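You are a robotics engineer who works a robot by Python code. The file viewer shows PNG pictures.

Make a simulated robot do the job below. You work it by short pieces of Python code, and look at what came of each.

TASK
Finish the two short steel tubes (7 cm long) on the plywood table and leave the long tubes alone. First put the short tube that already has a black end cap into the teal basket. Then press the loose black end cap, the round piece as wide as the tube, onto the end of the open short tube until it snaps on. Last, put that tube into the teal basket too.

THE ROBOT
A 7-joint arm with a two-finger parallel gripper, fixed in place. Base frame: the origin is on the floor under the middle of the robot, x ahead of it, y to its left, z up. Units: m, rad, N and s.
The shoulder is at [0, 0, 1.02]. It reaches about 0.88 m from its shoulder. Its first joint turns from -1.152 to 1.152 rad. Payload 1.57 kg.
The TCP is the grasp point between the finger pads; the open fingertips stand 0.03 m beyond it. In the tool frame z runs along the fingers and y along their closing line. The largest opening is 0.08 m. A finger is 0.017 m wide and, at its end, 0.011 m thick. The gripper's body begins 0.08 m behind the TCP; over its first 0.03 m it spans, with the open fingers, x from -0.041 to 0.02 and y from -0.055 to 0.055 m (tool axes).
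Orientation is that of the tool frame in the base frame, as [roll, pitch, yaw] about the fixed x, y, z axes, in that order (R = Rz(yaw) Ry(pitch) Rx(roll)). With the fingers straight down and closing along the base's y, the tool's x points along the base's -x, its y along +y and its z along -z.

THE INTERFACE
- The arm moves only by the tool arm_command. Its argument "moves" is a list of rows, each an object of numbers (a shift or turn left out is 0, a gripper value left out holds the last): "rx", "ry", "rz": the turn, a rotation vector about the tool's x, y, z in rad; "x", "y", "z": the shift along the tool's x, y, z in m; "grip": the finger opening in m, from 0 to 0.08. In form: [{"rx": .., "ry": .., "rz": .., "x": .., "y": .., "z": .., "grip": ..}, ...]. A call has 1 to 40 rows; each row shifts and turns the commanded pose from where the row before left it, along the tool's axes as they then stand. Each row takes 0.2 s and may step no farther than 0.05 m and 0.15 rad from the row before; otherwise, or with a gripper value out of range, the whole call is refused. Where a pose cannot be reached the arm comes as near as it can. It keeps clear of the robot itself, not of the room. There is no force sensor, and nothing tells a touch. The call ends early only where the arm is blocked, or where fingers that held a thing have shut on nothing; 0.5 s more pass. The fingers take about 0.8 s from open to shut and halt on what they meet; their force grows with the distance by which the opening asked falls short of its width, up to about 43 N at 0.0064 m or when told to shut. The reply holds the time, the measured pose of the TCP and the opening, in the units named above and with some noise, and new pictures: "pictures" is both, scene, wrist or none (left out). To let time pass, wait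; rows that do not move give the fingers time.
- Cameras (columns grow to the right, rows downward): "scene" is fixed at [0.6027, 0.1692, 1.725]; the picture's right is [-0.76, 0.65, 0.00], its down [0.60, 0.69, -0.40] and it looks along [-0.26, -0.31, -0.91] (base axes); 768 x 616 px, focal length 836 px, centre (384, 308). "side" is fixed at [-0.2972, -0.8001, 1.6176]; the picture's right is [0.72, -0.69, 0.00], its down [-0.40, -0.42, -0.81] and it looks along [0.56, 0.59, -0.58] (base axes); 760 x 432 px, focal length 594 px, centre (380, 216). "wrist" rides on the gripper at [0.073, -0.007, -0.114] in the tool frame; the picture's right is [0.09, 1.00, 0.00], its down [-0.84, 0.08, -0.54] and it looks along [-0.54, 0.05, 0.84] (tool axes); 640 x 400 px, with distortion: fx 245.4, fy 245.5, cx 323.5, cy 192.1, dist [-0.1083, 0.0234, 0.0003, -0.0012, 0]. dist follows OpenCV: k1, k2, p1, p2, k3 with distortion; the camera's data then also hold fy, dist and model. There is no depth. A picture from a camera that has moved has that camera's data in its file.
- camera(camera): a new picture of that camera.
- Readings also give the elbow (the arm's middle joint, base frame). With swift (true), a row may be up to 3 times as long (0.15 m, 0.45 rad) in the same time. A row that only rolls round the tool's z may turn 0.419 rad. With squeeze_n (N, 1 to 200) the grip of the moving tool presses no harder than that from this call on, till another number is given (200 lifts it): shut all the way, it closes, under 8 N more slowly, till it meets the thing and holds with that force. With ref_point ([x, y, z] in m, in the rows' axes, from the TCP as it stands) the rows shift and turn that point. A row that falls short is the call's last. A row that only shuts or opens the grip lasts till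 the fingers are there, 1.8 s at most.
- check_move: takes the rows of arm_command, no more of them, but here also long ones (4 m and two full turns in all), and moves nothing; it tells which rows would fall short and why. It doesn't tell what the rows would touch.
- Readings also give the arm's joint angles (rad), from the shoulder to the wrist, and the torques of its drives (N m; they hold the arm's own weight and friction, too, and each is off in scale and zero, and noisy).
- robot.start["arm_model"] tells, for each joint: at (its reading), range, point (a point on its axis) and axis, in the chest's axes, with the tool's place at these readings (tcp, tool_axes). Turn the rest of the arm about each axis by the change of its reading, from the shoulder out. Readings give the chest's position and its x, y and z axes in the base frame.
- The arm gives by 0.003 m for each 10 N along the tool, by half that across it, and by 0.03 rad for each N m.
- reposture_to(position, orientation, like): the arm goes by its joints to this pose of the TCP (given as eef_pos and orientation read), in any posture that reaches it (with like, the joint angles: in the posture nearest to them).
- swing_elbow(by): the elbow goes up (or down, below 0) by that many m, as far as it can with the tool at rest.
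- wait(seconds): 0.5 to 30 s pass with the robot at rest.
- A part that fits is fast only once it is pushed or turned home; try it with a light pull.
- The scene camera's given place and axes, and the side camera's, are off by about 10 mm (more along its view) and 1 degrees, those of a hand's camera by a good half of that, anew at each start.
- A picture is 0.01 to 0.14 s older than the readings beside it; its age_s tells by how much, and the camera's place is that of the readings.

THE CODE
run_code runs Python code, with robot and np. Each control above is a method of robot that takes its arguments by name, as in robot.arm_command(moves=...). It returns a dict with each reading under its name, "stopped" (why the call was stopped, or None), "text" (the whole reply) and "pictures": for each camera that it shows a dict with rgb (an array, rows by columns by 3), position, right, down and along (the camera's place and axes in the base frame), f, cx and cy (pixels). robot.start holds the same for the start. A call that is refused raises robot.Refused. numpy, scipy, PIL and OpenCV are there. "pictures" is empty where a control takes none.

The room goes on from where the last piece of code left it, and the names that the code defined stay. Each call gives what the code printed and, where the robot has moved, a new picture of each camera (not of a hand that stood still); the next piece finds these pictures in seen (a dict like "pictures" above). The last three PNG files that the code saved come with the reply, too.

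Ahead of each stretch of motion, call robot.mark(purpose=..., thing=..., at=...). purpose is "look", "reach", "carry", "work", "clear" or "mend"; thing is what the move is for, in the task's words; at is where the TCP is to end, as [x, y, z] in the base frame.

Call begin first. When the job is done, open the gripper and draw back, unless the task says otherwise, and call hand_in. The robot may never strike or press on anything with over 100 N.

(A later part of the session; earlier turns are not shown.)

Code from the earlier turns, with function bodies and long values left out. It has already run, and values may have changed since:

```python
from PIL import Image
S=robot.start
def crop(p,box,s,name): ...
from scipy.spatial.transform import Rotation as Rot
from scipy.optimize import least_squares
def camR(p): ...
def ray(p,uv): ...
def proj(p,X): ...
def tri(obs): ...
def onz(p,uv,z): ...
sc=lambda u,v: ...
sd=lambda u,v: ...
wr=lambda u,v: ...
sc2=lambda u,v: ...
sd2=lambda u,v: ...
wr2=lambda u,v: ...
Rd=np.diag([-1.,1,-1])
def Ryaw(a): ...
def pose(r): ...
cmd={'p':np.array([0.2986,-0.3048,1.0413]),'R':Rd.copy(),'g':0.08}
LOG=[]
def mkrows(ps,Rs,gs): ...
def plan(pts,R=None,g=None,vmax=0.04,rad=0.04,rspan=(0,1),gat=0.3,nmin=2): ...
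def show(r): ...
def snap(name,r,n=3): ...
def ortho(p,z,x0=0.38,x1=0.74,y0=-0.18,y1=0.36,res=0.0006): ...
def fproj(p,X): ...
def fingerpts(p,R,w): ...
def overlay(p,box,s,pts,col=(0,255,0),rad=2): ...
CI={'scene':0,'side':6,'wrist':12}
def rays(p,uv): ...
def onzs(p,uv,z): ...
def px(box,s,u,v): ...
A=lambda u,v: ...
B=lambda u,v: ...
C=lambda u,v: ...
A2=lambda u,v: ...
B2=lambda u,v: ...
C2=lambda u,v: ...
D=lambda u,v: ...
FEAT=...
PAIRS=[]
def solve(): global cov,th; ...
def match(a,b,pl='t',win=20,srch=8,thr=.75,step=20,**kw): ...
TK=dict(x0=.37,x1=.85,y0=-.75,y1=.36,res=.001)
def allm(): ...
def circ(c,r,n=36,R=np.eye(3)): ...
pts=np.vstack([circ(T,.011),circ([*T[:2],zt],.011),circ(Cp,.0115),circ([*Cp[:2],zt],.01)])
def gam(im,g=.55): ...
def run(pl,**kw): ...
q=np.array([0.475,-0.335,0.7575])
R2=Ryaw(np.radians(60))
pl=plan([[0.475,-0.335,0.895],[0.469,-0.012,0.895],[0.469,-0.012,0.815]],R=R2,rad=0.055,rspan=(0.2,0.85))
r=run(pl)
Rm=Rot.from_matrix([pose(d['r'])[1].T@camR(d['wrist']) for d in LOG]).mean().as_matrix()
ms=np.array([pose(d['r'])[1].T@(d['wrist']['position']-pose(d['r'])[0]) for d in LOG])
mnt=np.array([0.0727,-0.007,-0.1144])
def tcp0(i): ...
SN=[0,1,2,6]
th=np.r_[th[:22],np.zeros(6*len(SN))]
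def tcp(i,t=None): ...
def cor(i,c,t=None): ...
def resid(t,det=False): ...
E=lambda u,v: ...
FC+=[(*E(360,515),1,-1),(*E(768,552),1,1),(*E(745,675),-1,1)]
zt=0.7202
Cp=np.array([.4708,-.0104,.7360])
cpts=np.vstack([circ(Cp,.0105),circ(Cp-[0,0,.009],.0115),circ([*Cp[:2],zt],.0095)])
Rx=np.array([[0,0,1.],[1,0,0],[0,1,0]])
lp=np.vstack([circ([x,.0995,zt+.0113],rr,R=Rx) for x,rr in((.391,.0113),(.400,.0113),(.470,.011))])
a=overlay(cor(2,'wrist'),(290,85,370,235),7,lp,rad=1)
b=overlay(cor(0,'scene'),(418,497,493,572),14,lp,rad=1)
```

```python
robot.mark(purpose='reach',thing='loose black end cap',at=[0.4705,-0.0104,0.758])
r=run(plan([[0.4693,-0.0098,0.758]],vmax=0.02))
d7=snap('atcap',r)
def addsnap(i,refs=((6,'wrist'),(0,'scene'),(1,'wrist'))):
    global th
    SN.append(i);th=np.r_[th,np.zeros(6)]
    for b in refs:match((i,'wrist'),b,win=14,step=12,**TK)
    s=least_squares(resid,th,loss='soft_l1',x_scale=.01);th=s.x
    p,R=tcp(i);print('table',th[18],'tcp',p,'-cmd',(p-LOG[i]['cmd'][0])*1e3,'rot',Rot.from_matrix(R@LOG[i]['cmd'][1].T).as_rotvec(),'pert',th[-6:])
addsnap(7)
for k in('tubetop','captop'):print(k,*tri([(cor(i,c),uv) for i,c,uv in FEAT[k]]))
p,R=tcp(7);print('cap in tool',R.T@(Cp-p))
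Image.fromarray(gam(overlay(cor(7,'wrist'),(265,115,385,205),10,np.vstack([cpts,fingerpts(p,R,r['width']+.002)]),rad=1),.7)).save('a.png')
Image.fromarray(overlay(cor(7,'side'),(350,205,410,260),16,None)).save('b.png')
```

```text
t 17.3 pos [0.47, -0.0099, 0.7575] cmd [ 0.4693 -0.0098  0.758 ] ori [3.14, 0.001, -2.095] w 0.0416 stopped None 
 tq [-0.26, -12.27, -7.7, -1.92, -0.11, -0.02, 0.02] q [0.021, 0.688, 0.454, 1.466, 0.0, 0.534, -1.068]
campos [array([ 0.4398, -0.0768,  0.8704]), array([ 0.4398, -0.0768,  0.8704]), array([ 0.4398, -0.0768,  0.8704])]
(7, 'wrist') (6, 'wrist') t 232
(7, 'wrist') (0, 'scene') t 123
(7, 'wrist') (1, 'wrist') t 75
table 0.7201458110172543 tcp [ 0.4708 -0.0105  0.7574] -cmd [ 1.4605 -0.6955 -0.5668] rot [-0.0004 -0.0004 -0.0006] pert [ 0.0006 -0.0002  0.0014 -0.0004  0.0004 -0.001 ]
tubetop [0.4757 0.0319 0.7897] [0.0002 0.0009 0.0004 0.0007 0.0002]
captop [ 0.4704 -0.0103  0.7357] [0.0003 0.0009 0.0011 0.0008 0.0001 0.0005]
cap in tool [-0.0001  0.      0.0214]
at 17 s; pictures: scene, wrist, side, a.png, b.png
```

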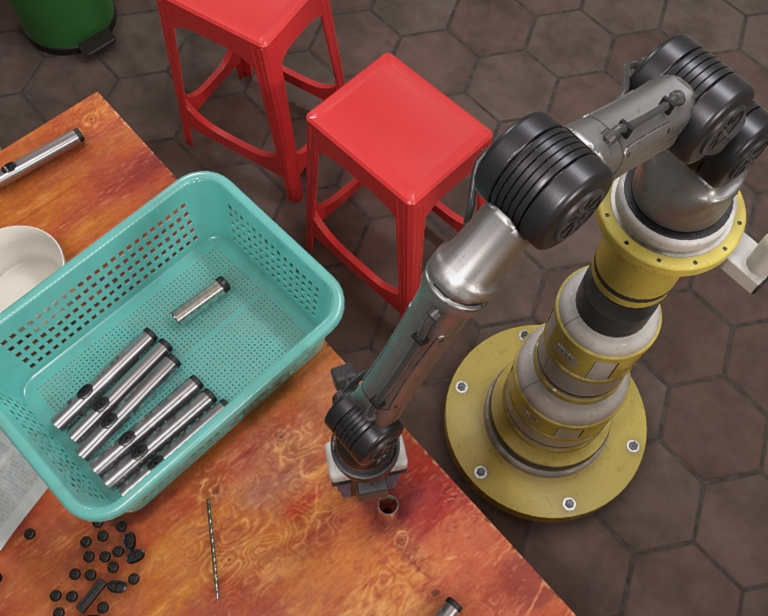

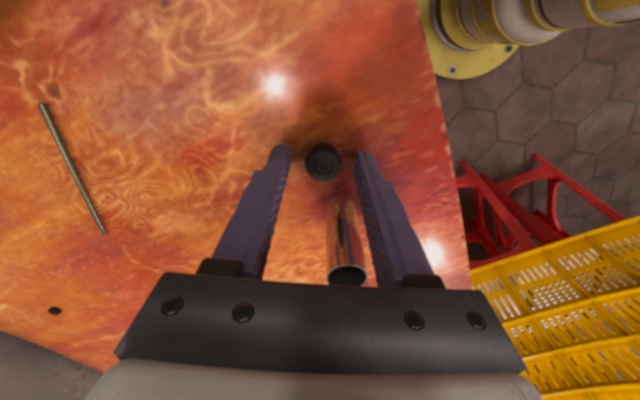

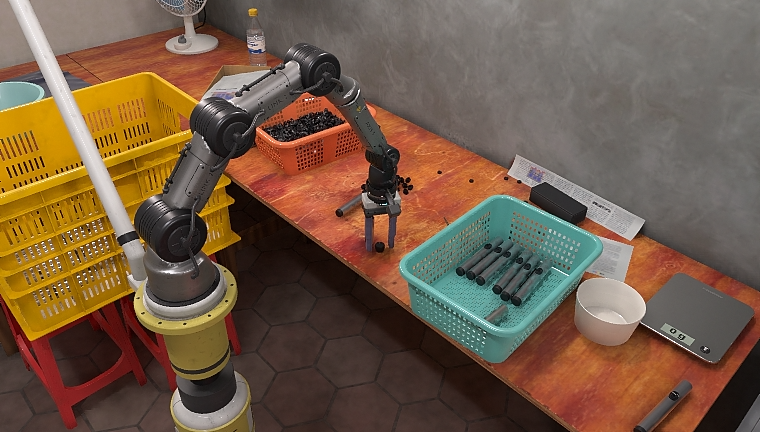

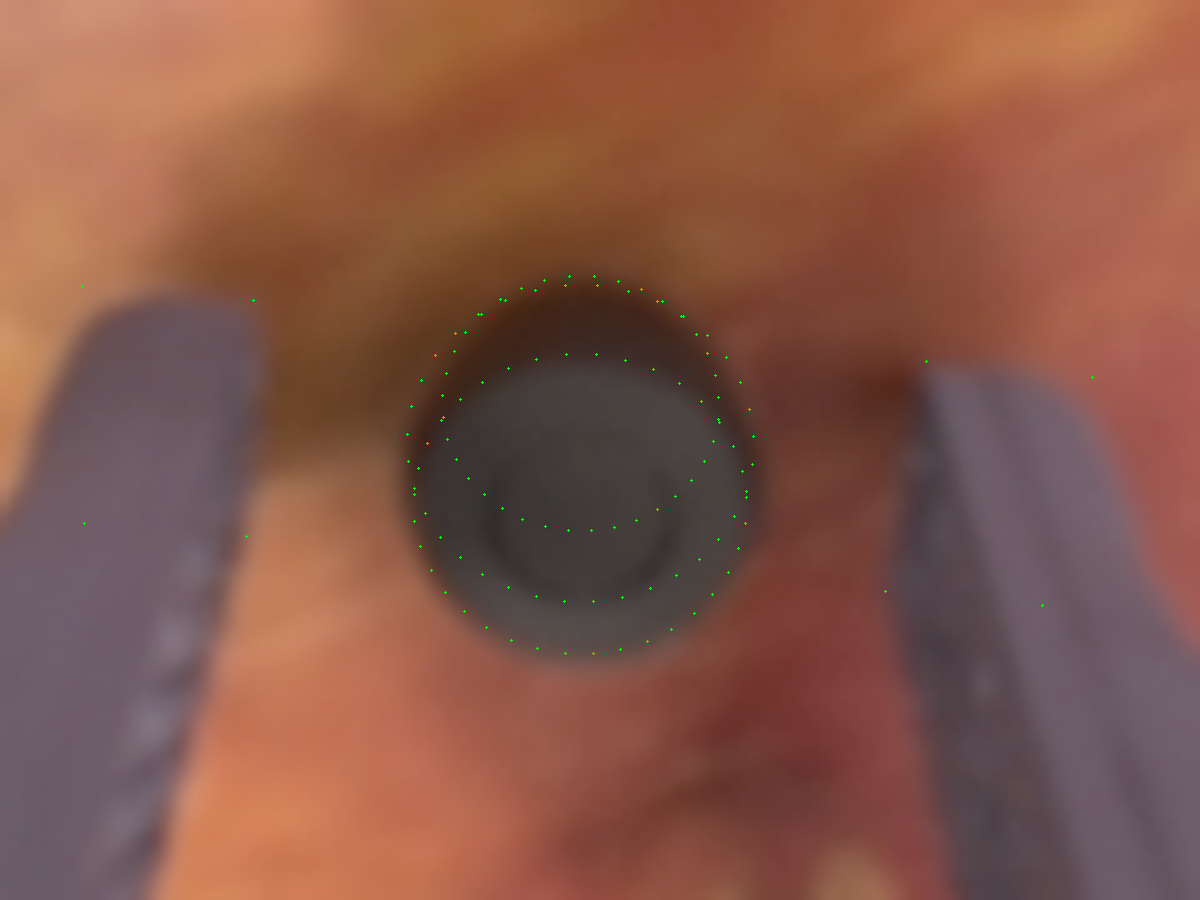

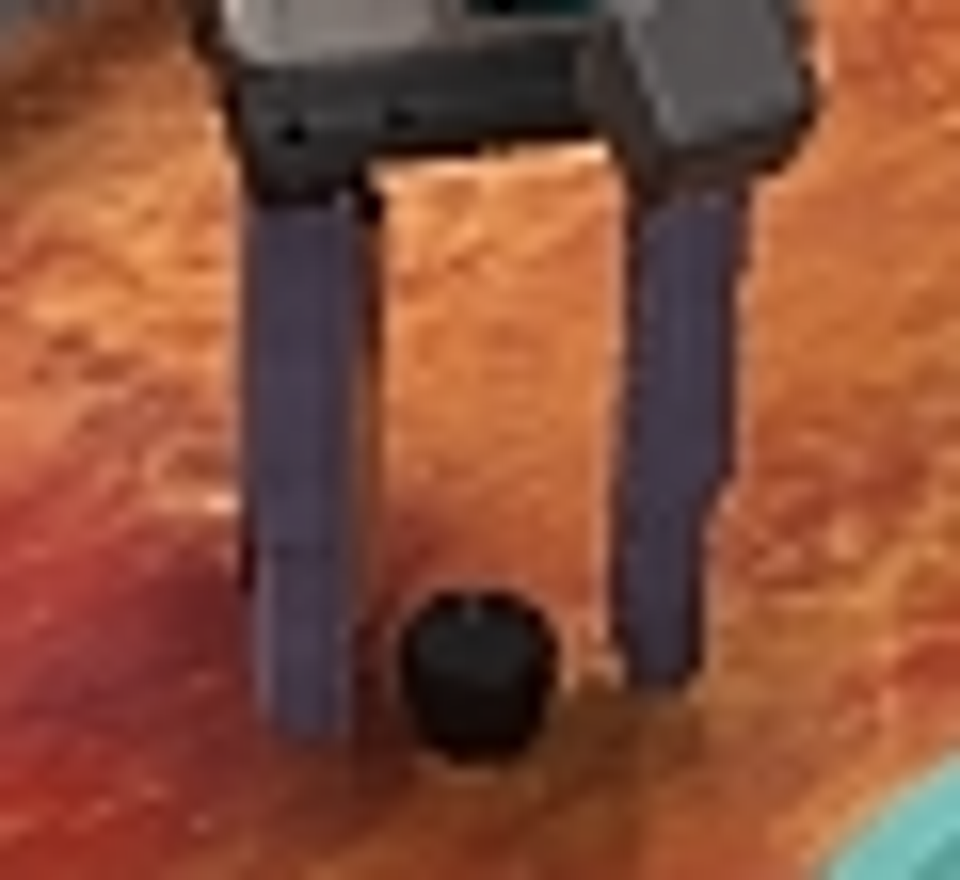

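```python
r=robot.arm_command(moves=[{'grip':0.0}],squeeze_n=40);show(r)
d8=snap('capclosed',r)
assert 0.018<r['width']<0.026
robot.mark(purpose='carry',thing='loose black end cap',at=[0.4757,0.0319,0.83])
r=run(plan([[0.4693,-0.0098,0.858],[0.4744,0.0320,0.858],[0.4744,0.0320,0.845]],vmax=0.025,rad=0.02))
d9=snap('overtube',r)
addsnap(9)
T=tri([(cor(i,c),uv) for i,c,uv in FEAT['tubetop']])[0]
p,R=tcp(9);print('T',T,'in tool',R.T@(T-p))
def capmodel(i,c=(0,0,.0214)):
    p,R=tcp(i);c=np.array(c)
    return np.vstack([circ(p+R@c,.0105,R=R),circ(p+R@(c+[0,0,.01]),.0115,R=R)])
Image.fromarray(gam(np.hstack([overlay(cor(8,'wrist'),(285,115,365,205),10,capmodel(8),rad=1),overlay(cor(9,'wrist'),(285,115,365,205),10,np.vstack([capmodel(9),circ(T,.0105)]),rad=1)]),.7)).save('a.png')
Image.fromarray(overlay(cor(9,'side'),(345,185,395,250),16,None)).save('b.png')
```

```text
t 18.1 pos [0.4699, -0.0099, 0.7576] cmd [ 0.4693 -0.0098  0.758 ] ori [3.14, 0.001, -2.095] w 0.0221 stopped None 
 tq [-0.12, -11.73, -7.75, -1.85, -0.11, 0.08, 0.0] q [0.021, 0.688, 0.454, 1.468, 0.0, 0.532, -1.068]
campos [array([ 0.4397, -0.0768,  0.8706]), array([ 0.4397, -0.0768,  0.8706]), array([ 0.4397, -0.0768,  0.8706])]
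t 20.1 pos [0.4769, 0.0343, 0.8442] cmd [0.4744 0.032  0.845 ] ori [3.142, 0.001, -2.095] w 0.0221 stopped None 
 tq [-0.45, -11.34, -7.69, -2.12, -0.12, -0.01, 0.06] q [-0.072, 0.557, 0.379, 1.484, 0.0, 0.723, -0.976]
campos [array([ 0.4458, -0.0325,  0.9578]), array([ 0.4458, -0.0325,  0.9578]), array([ 0.4458, -0.0325,  0.9578])]
(9, 'wrist') (6, 'wrist') t 294
(9, 'wrist') (0, 'scene') t 173
(9, 'wrist') (1, 'wrist') t 111
table 0.7200153899096935 tcp [0.4766 0.0337 0.8446] -cmd [ 2.1993  1.73   -0.4185] rot [ 0.0001 -0.0002 -0.0011] pert [ 0.0002 -0.      0.0012  0.0012  0.0009  0.0011]
T [0.4755 0.0319 0.7896] in tool [0.0022 0.     0.055 ]
at 20 s; pictures: scene, wrist, side, a.png, b.png
```

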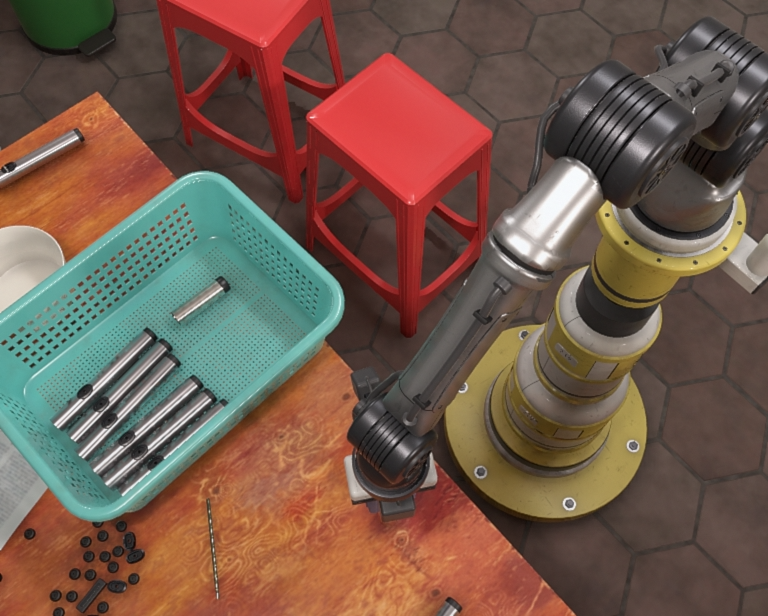

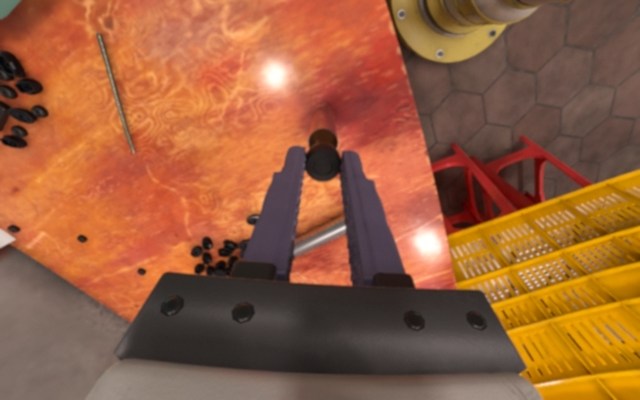

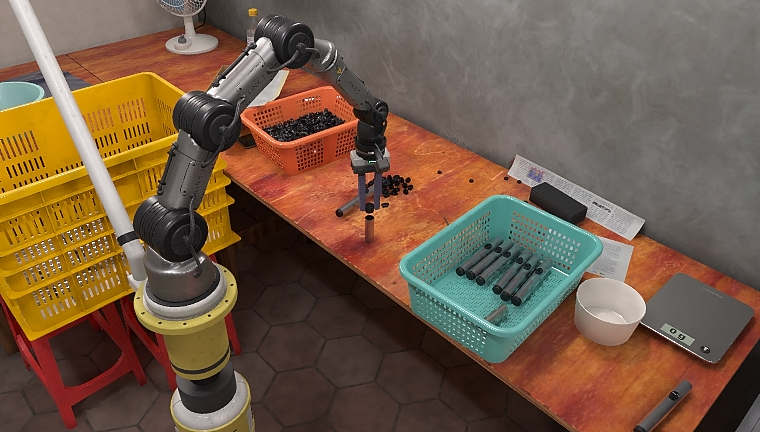

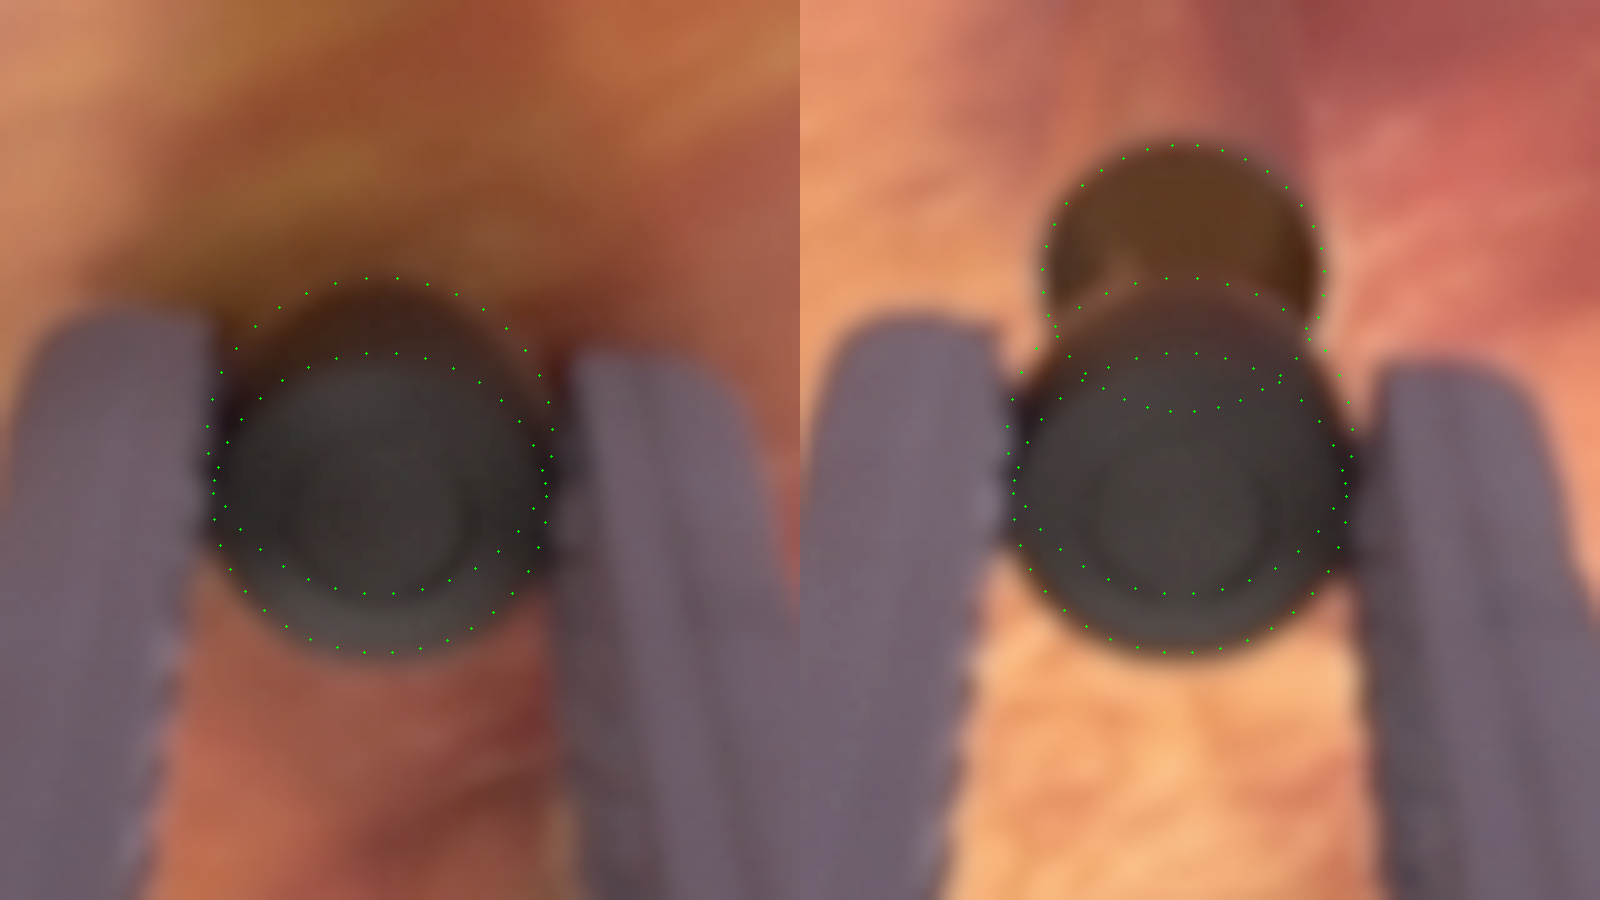

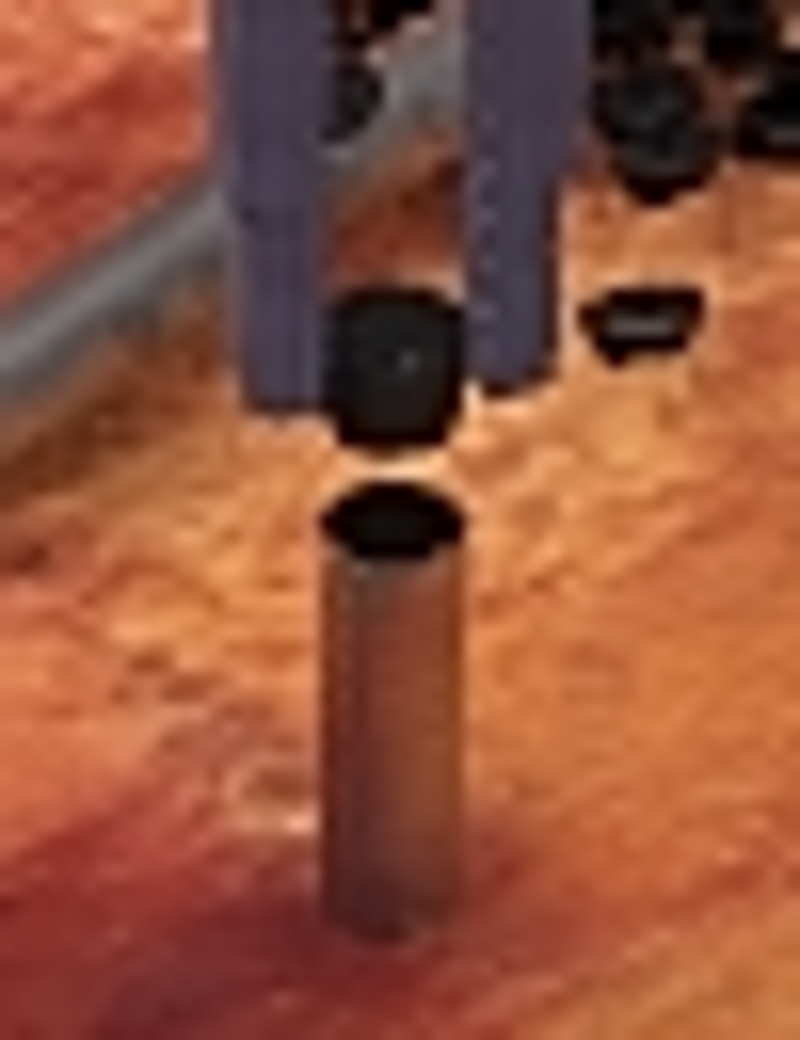

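```python
r=run(plan([[0.4736,0.0303,0.8315]],vmax=0.008))
d10=snap('nearrim',r)
addsnap(10,((9,'wrist'),(6,'wrist'),(0,'scene')))
T=tri([(cor(i,c),uv) for i,c,uv in FEAT['tubetop']])[0]
Cp=tri([(cor(i,c),uv) for i,c,uv in FEAT['captop']])[0]
p,R=tcp(7);ct=R.T@(Cp-p);print('cap in tool',ct)
p,R=tcp(10);print('T',T,'in tool',R.T@(T-p))
Image.fromarray(gam(np.hstack([overlay(cor(10,'wrist'),(285,115,365,205),10,None),overlay(cor(10,'wrist'),(285,115,365,205),10,np.vstack([capmodel(10,ct),circ(T,.011)]),rad=1)]),.7)).save('a.png')
Image.fromarray(np.hstack([overlay(cor(10,'side'),(350,195,390,250),18,None),overlay(cor(10,'side'),(350,195,390,250),18,np.vstack([capmodel(10,ct),circ(T,.011)]),rad=1)])).save('b.png')
```

```text
t 21.0 pos [0.4745, 0.0323, 0.83] cmd [0.4736 0.0303 0.8315] ori [3.142, 0.001, -2.095] w 0.0221 stopped None 
 tq [-0.17, -11.25, -7.83, -2.16, -0.1, 0.0, -0.01] q [-0.066, 0.572, 0.393, 1.484, 0.0, 0.691, -0.981]
campos [array([ 0.4446, -0.0342,  0.9447]), array([ 0.4446, -0.0342,  0.9447]), array([ 0.4446, -0.0342,  0.9447])]
(10, 'wrist') (9, 'wrist') t 473
(10, 'wrist') (6, 'wrist') t 286
(10, 'wrist') (0, 'scene') t 174
table 0.7200591630611908 tcp [0.4757 0.0313 0.8305] -cmd [ 2.0539  1.0024 -0.9506] rot [ 0.0004 -0.0005 -0.0009] pert [ 0.0008 -0.0011  0.0002 -0.0009 -0.0003 -0.002 ]
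cap in tool [0.0001 0.0004 0.0216]
T [0.4753 0.032  0.7896] in tool [-0.0004  0.0006  0.0409]
at 21 s; pictures: scene, wrist, side, a.png, b.png
```

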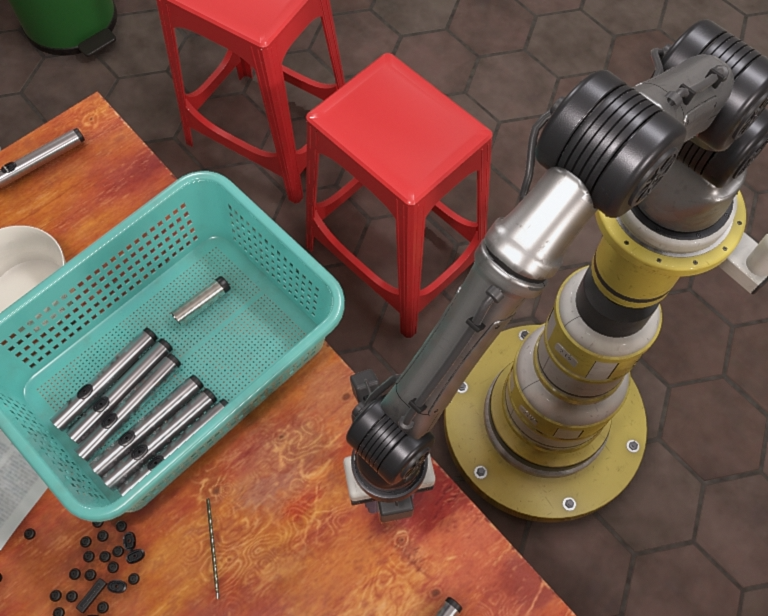

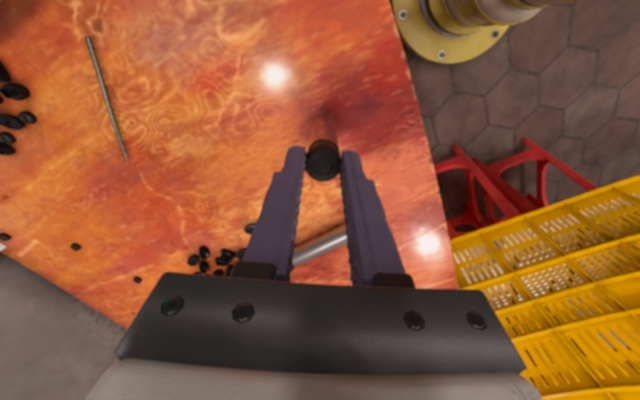

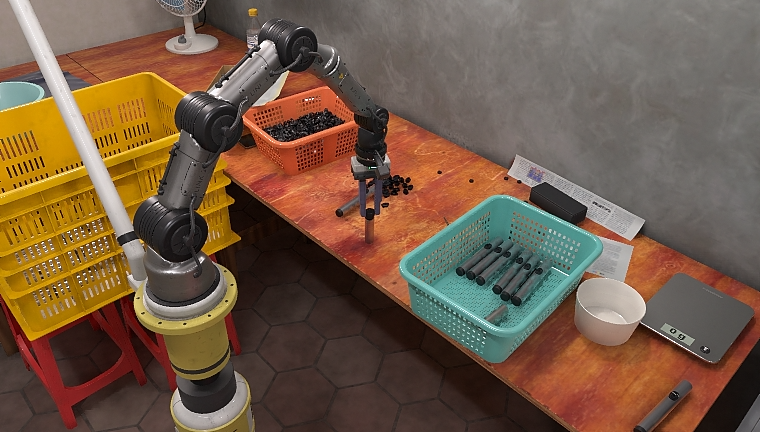

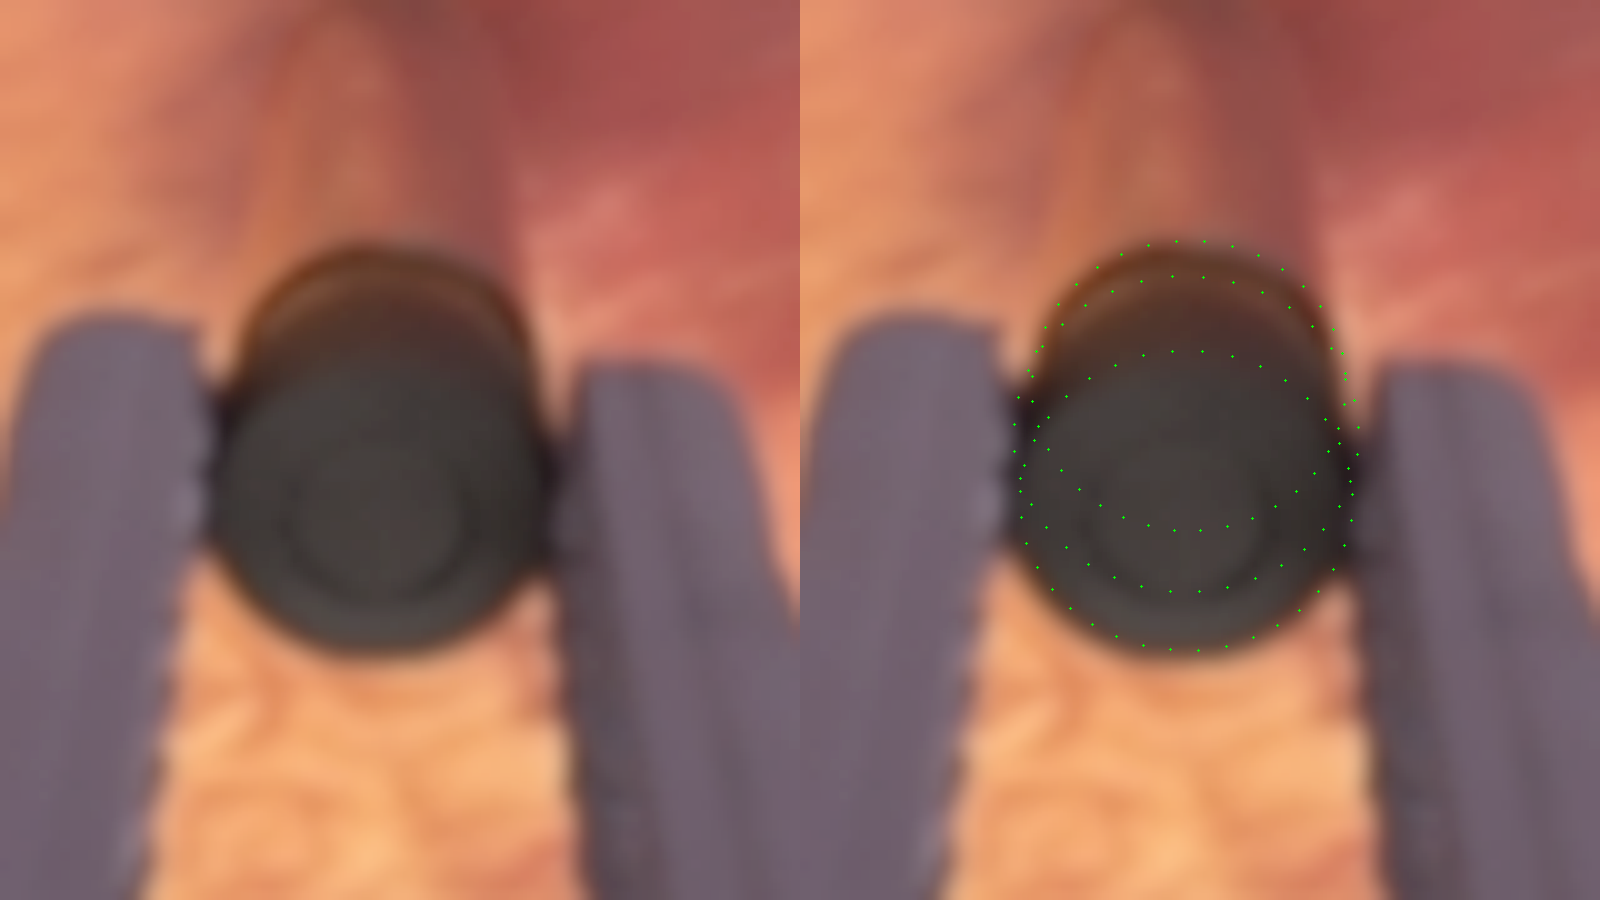

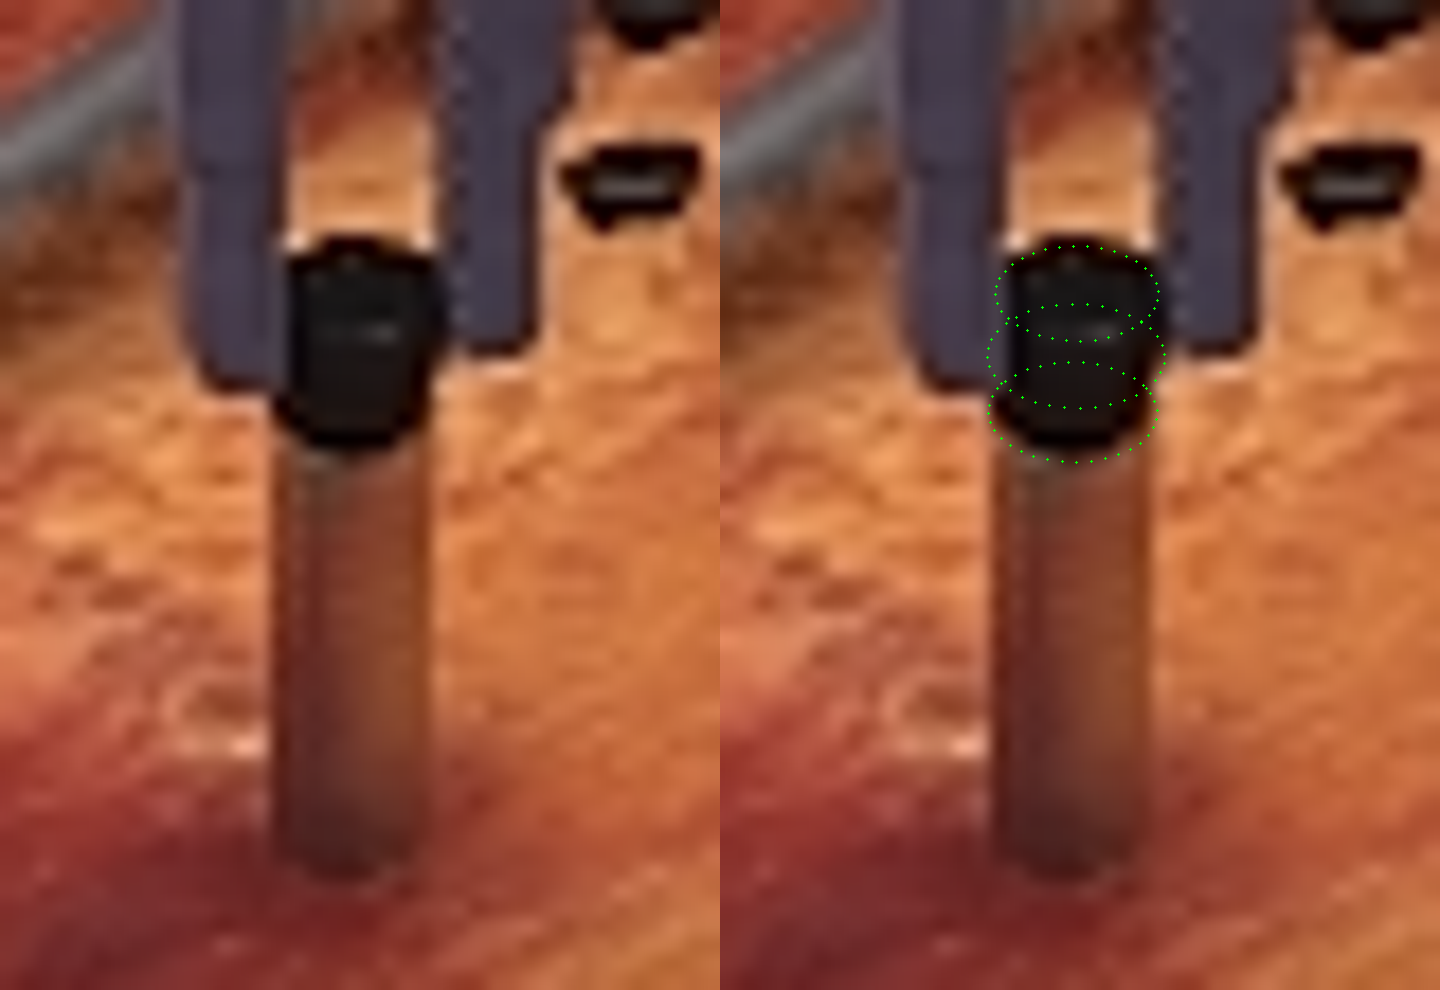

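```python
AM=S['arm_model']
def jac(q):
    R=np.eye(3);t=np.zeros(3);ax=[];pt=[]
    for a,o,q0,qq in zip(AM['axis'],AM['point'],AM['at'],q):
        a=np.array(a);o=np.array(o);ax.append(R@a);pt.append(R@o+t)
        Q=Rot.from_rotvec(a/np.linalg.norm(a)*(qq-q0)).as_matrix();t=t+R@(o-Q@o);R=R@Q
    P=R@np.array(AM['tcp'])+t
    return np.array([np.cross(a,P-[0,0,.03]-o) for a,o in zip(ax,pt)]),P+[0,0,1.02]
tq0=(np.array(d9['r']['joint torques'])+d10['r']['joint torques'])/2
def force(r):
    J,P=jac(r['joint angles']);d=np.array(r['joint torques'])-tq0
    print('F',np.linalg.lstsq(J,-d,rcond=None)[0],'Fz only',-J[:,2]@d/(J[:,2]@J[:,2]),'fk',P)
force(d10['r'])
robot.mark(purpose='work',thing='loose black end cap onto the open short tube',at=[0.4753,0.032,0.821])
r=run(plan([[0.4733,0.0306,0.8295],[0.4733,0.0306,0.8205]],vmax=0.003))
force(r)
d11=snap('inserted',r)
addsnap(11,((10,'wrist'),(6,'wrist'),(0,'scene')))
def views(i):
    m=np.vstack([capmodel(i,ct),circ(T,.011),circ([*T[:2],.72],.011)])
    Image.fromarray(gam(np.hstack([overlay(cor(i,'wrist'),(285,105,365,195),10,None),overlay(cor(i,'wrist'),(285,105,365,195),10,m,rad=1)]),.7)).save('a.png')
    Image.fromarray(np.hstack([overlay(cor(i,'side'),(350,195,390,250),18,None),overlay(cor(i,'side'),(350,195,390,250),18,m,rad=1)])).save('b.png')
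views(11)
```

```text
F [-0.1107  0.2511  0.0556] Fz only -0.02201766292705349 fk [0.4751 0.0314 0.8309]
t 22.5 pos [0.4755, 0.0308, 0.828] cmd [0.4733 0.0306 0.8205] ori [-3.138, -0.003, -2.096] w 0.0221 stopped None 
 tq [-0.81, -5.15, -3.88, -1.18, 0.07, -0.7, 0.04] q [-0.065, 0.578, 0.396, 1.482, -0.005, 0.682, -0.977]
F [-3.9796 -1.3094 14.5292] Fz only 11.148149618896172 fk [0.4758 0.0303 0.8273]
campos [array([ 0.4456, -0.0367,  0.9423]), array([ 0.4456, -0.0367,  0.9423]), array([ 0.4456, -0.0367,  0.9423])]
(11, 'wrist') (10, 'wrist') t 469
(11, 'wrist') (6, 'wrist') t 289
(11, 'wrist') (0, 'scene') t 171
table 0.7200461418818961 tcp [0.4757 0.03   0.8275] -cmd [ 2.4111 -0.5642  6.9542] rot [-0.0029 -0.0015 -0.001 ] pert [-0.0003  0.0006 -0.0003  0.0003  0.0003 -0.0017]
at 22 s; pictures: scene, wrist, side, a.png, b.png
```

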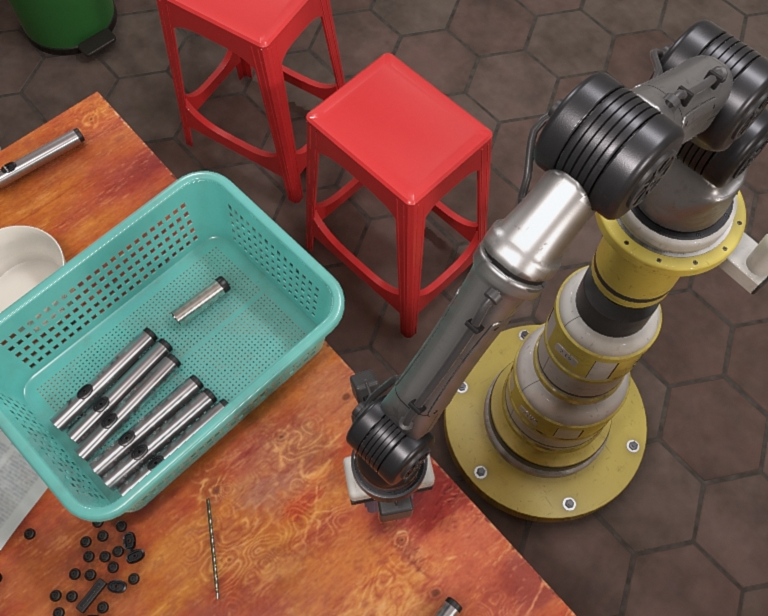

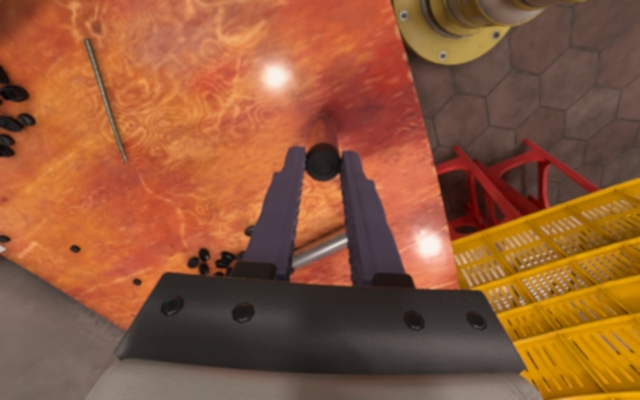

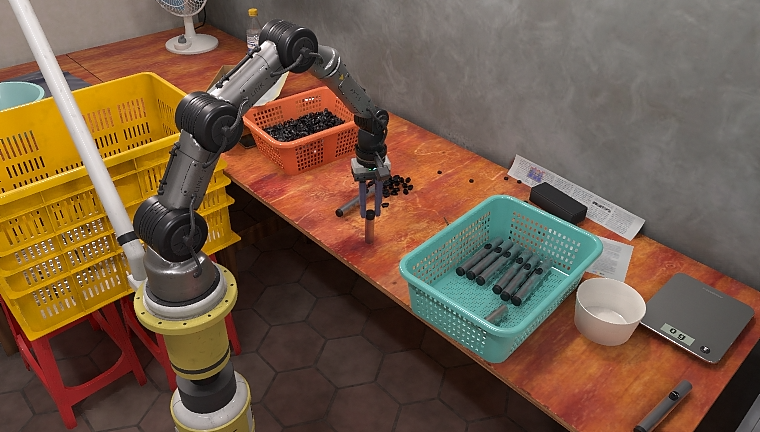

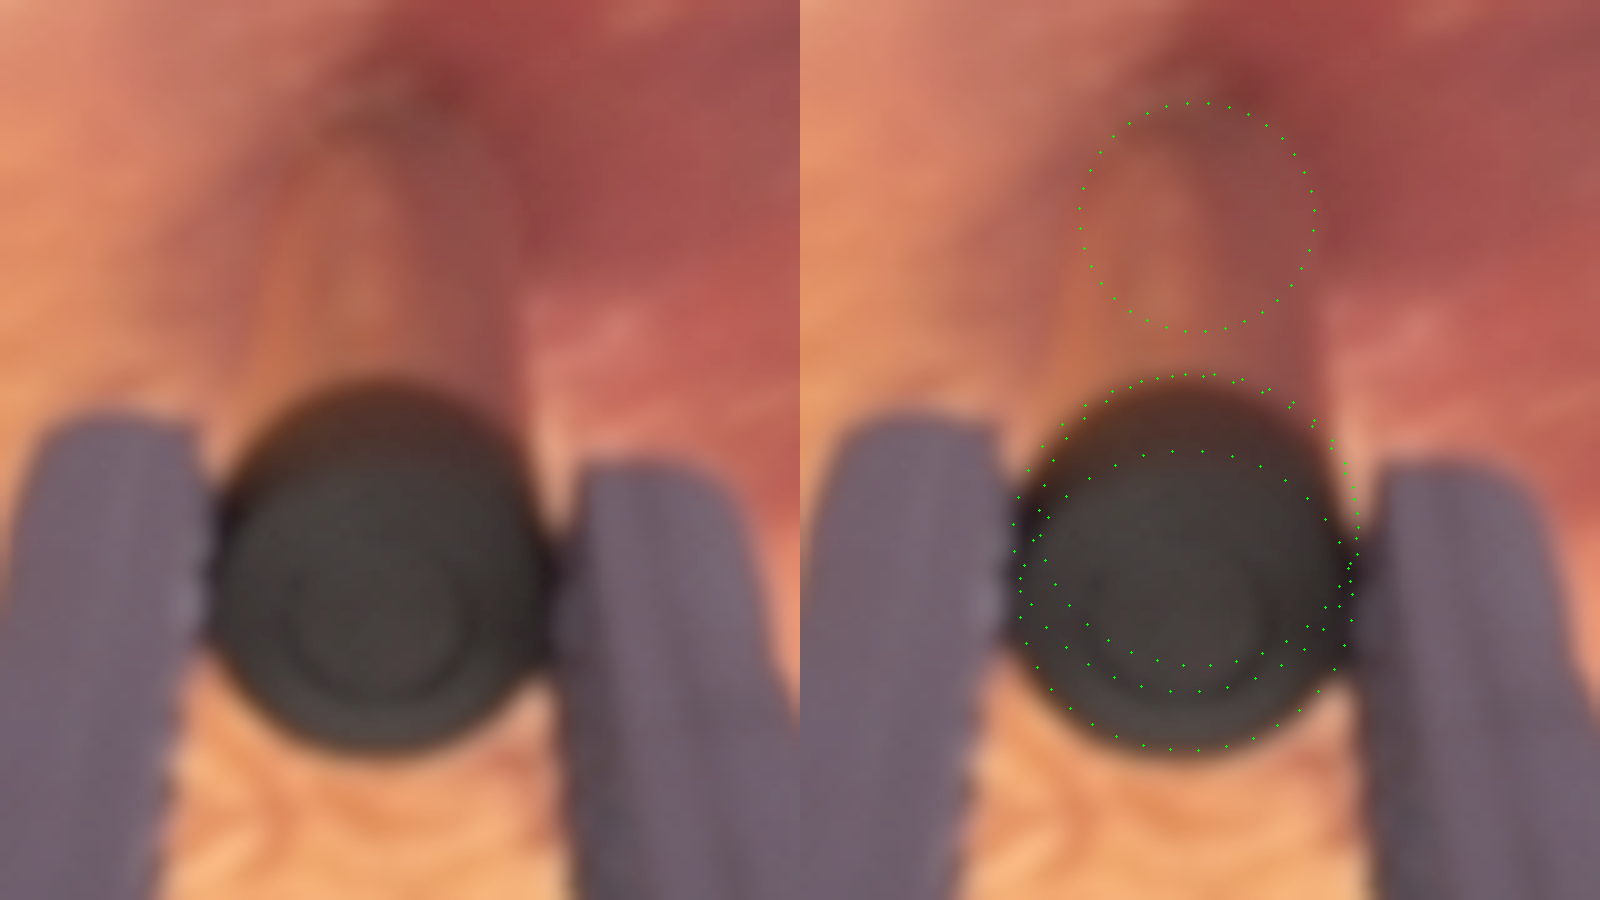

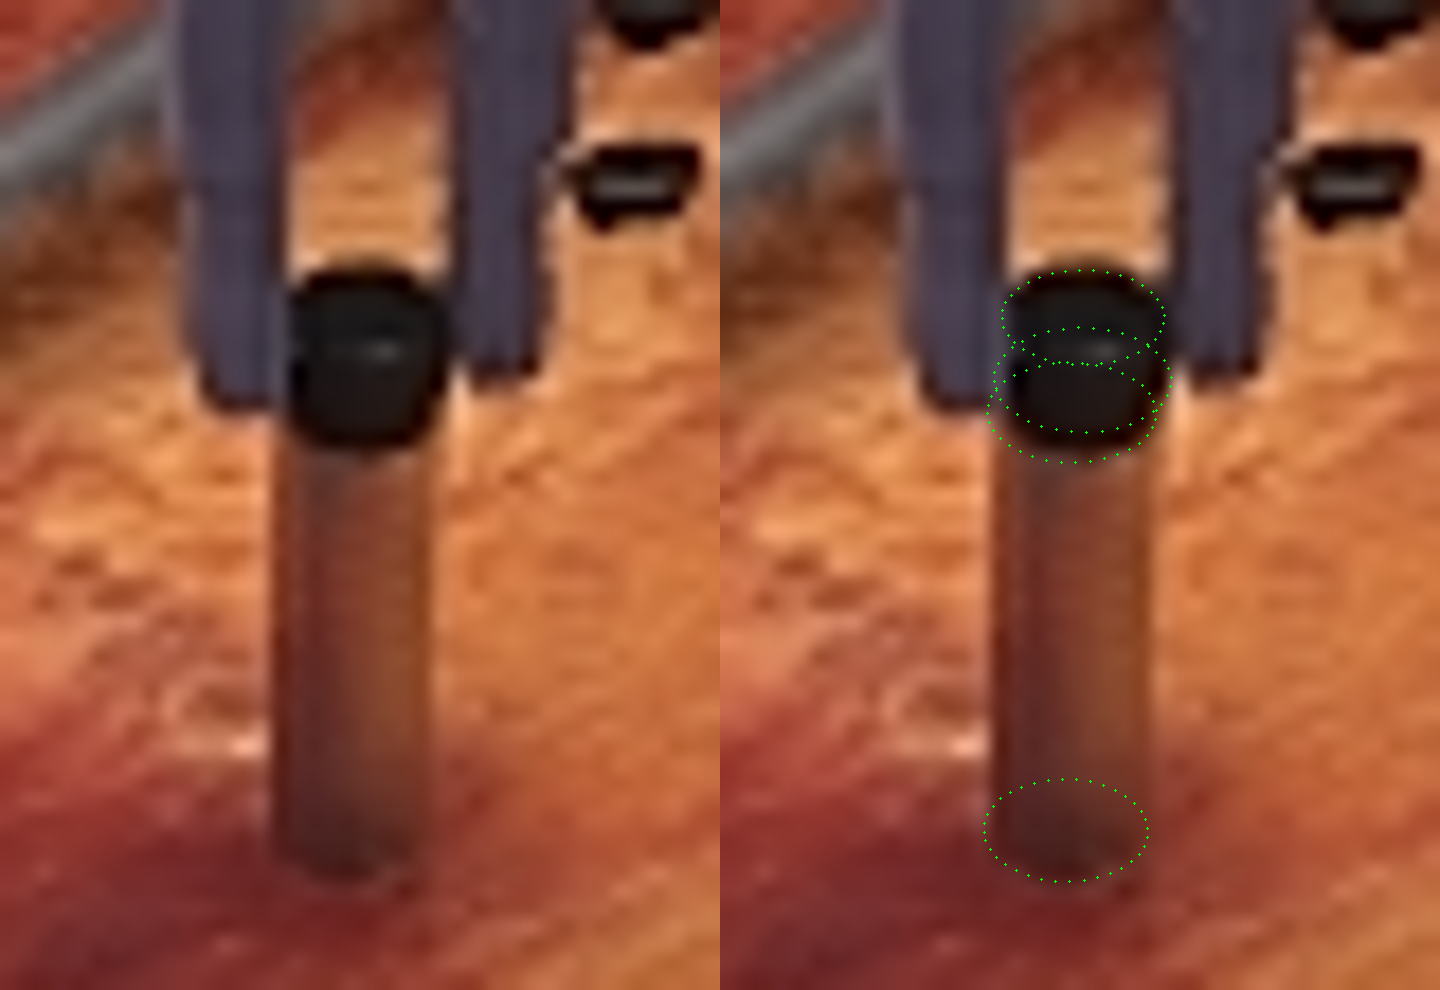

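```python
robot.mark(purpose='mend',thing='loose black end cap onto the open short tube',at=[0.4753,0.032,0.829])
def direct(ps,gs=None):
    return ([np.array(p,float) for p in ps],[cmd['R']]*len(ps),gs or [None]*len(ps))
r=run(direct([[0.4733,0.0306,0.826],[0.4733,0.0306,0.8305],[0.4731,0.0324,0.8305],[0.4731,0.0324,0.8298]]))
force(r)
d12=snap('recentred',r)
addsnap(12,((10,'wrist'),(6,'wrist'),(9,'wrist')))
p,R=tcp(12);print('T',T,'in tool',R.T@(T-p))
views(12)
```

```text
t 23.5 pos [0.4731, 0.0317, 0.8282] cmd [0.4731 0.0324 0.8298] ori [3.14, 0.0, -2.094] w 0.0221 stopped None 
 tq [-0.59, -11.27, -7.65, -2.06, -0.09, -0.01, 0.03] q [-0.068, 0.571, 0.398, 1.489, 0.0, 0.684, -0.979]
F [ 0.1721 -0.5335  0.0574] Fz only 0.17067290685449982 fk [0.4729 0.0322 0.8284]
campos [array([ 0.4427, -0.0341,  0.945 ]), array([ 0.4427, -0.0341,  0.945 ]), array([ 0.4427, -0.0341,  0.945 ])]
(12, 'wrist') (10, 'wrist') t 479
(12, 'wrist') (6, 'wrist') t 289
(12, 'wrist') (9, 'wrist') t 478
table 0.7202151594128828 tcp [0.4738 0.0318 0.8295] -cmd [ 0.6946 -0.6341 -0.3121] rot [-0.0002 -0.0003 -0.001 ] pert [ 0.0006 -0.0005 -0.0011 -0.0003  0.0004  0.0017]
T [0.4753 0.032  0.7896] in tool [-0.0009 -0.0012  0.0399]
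at 24 s; pictures: scene, wrist, side, a.png, b.png
```

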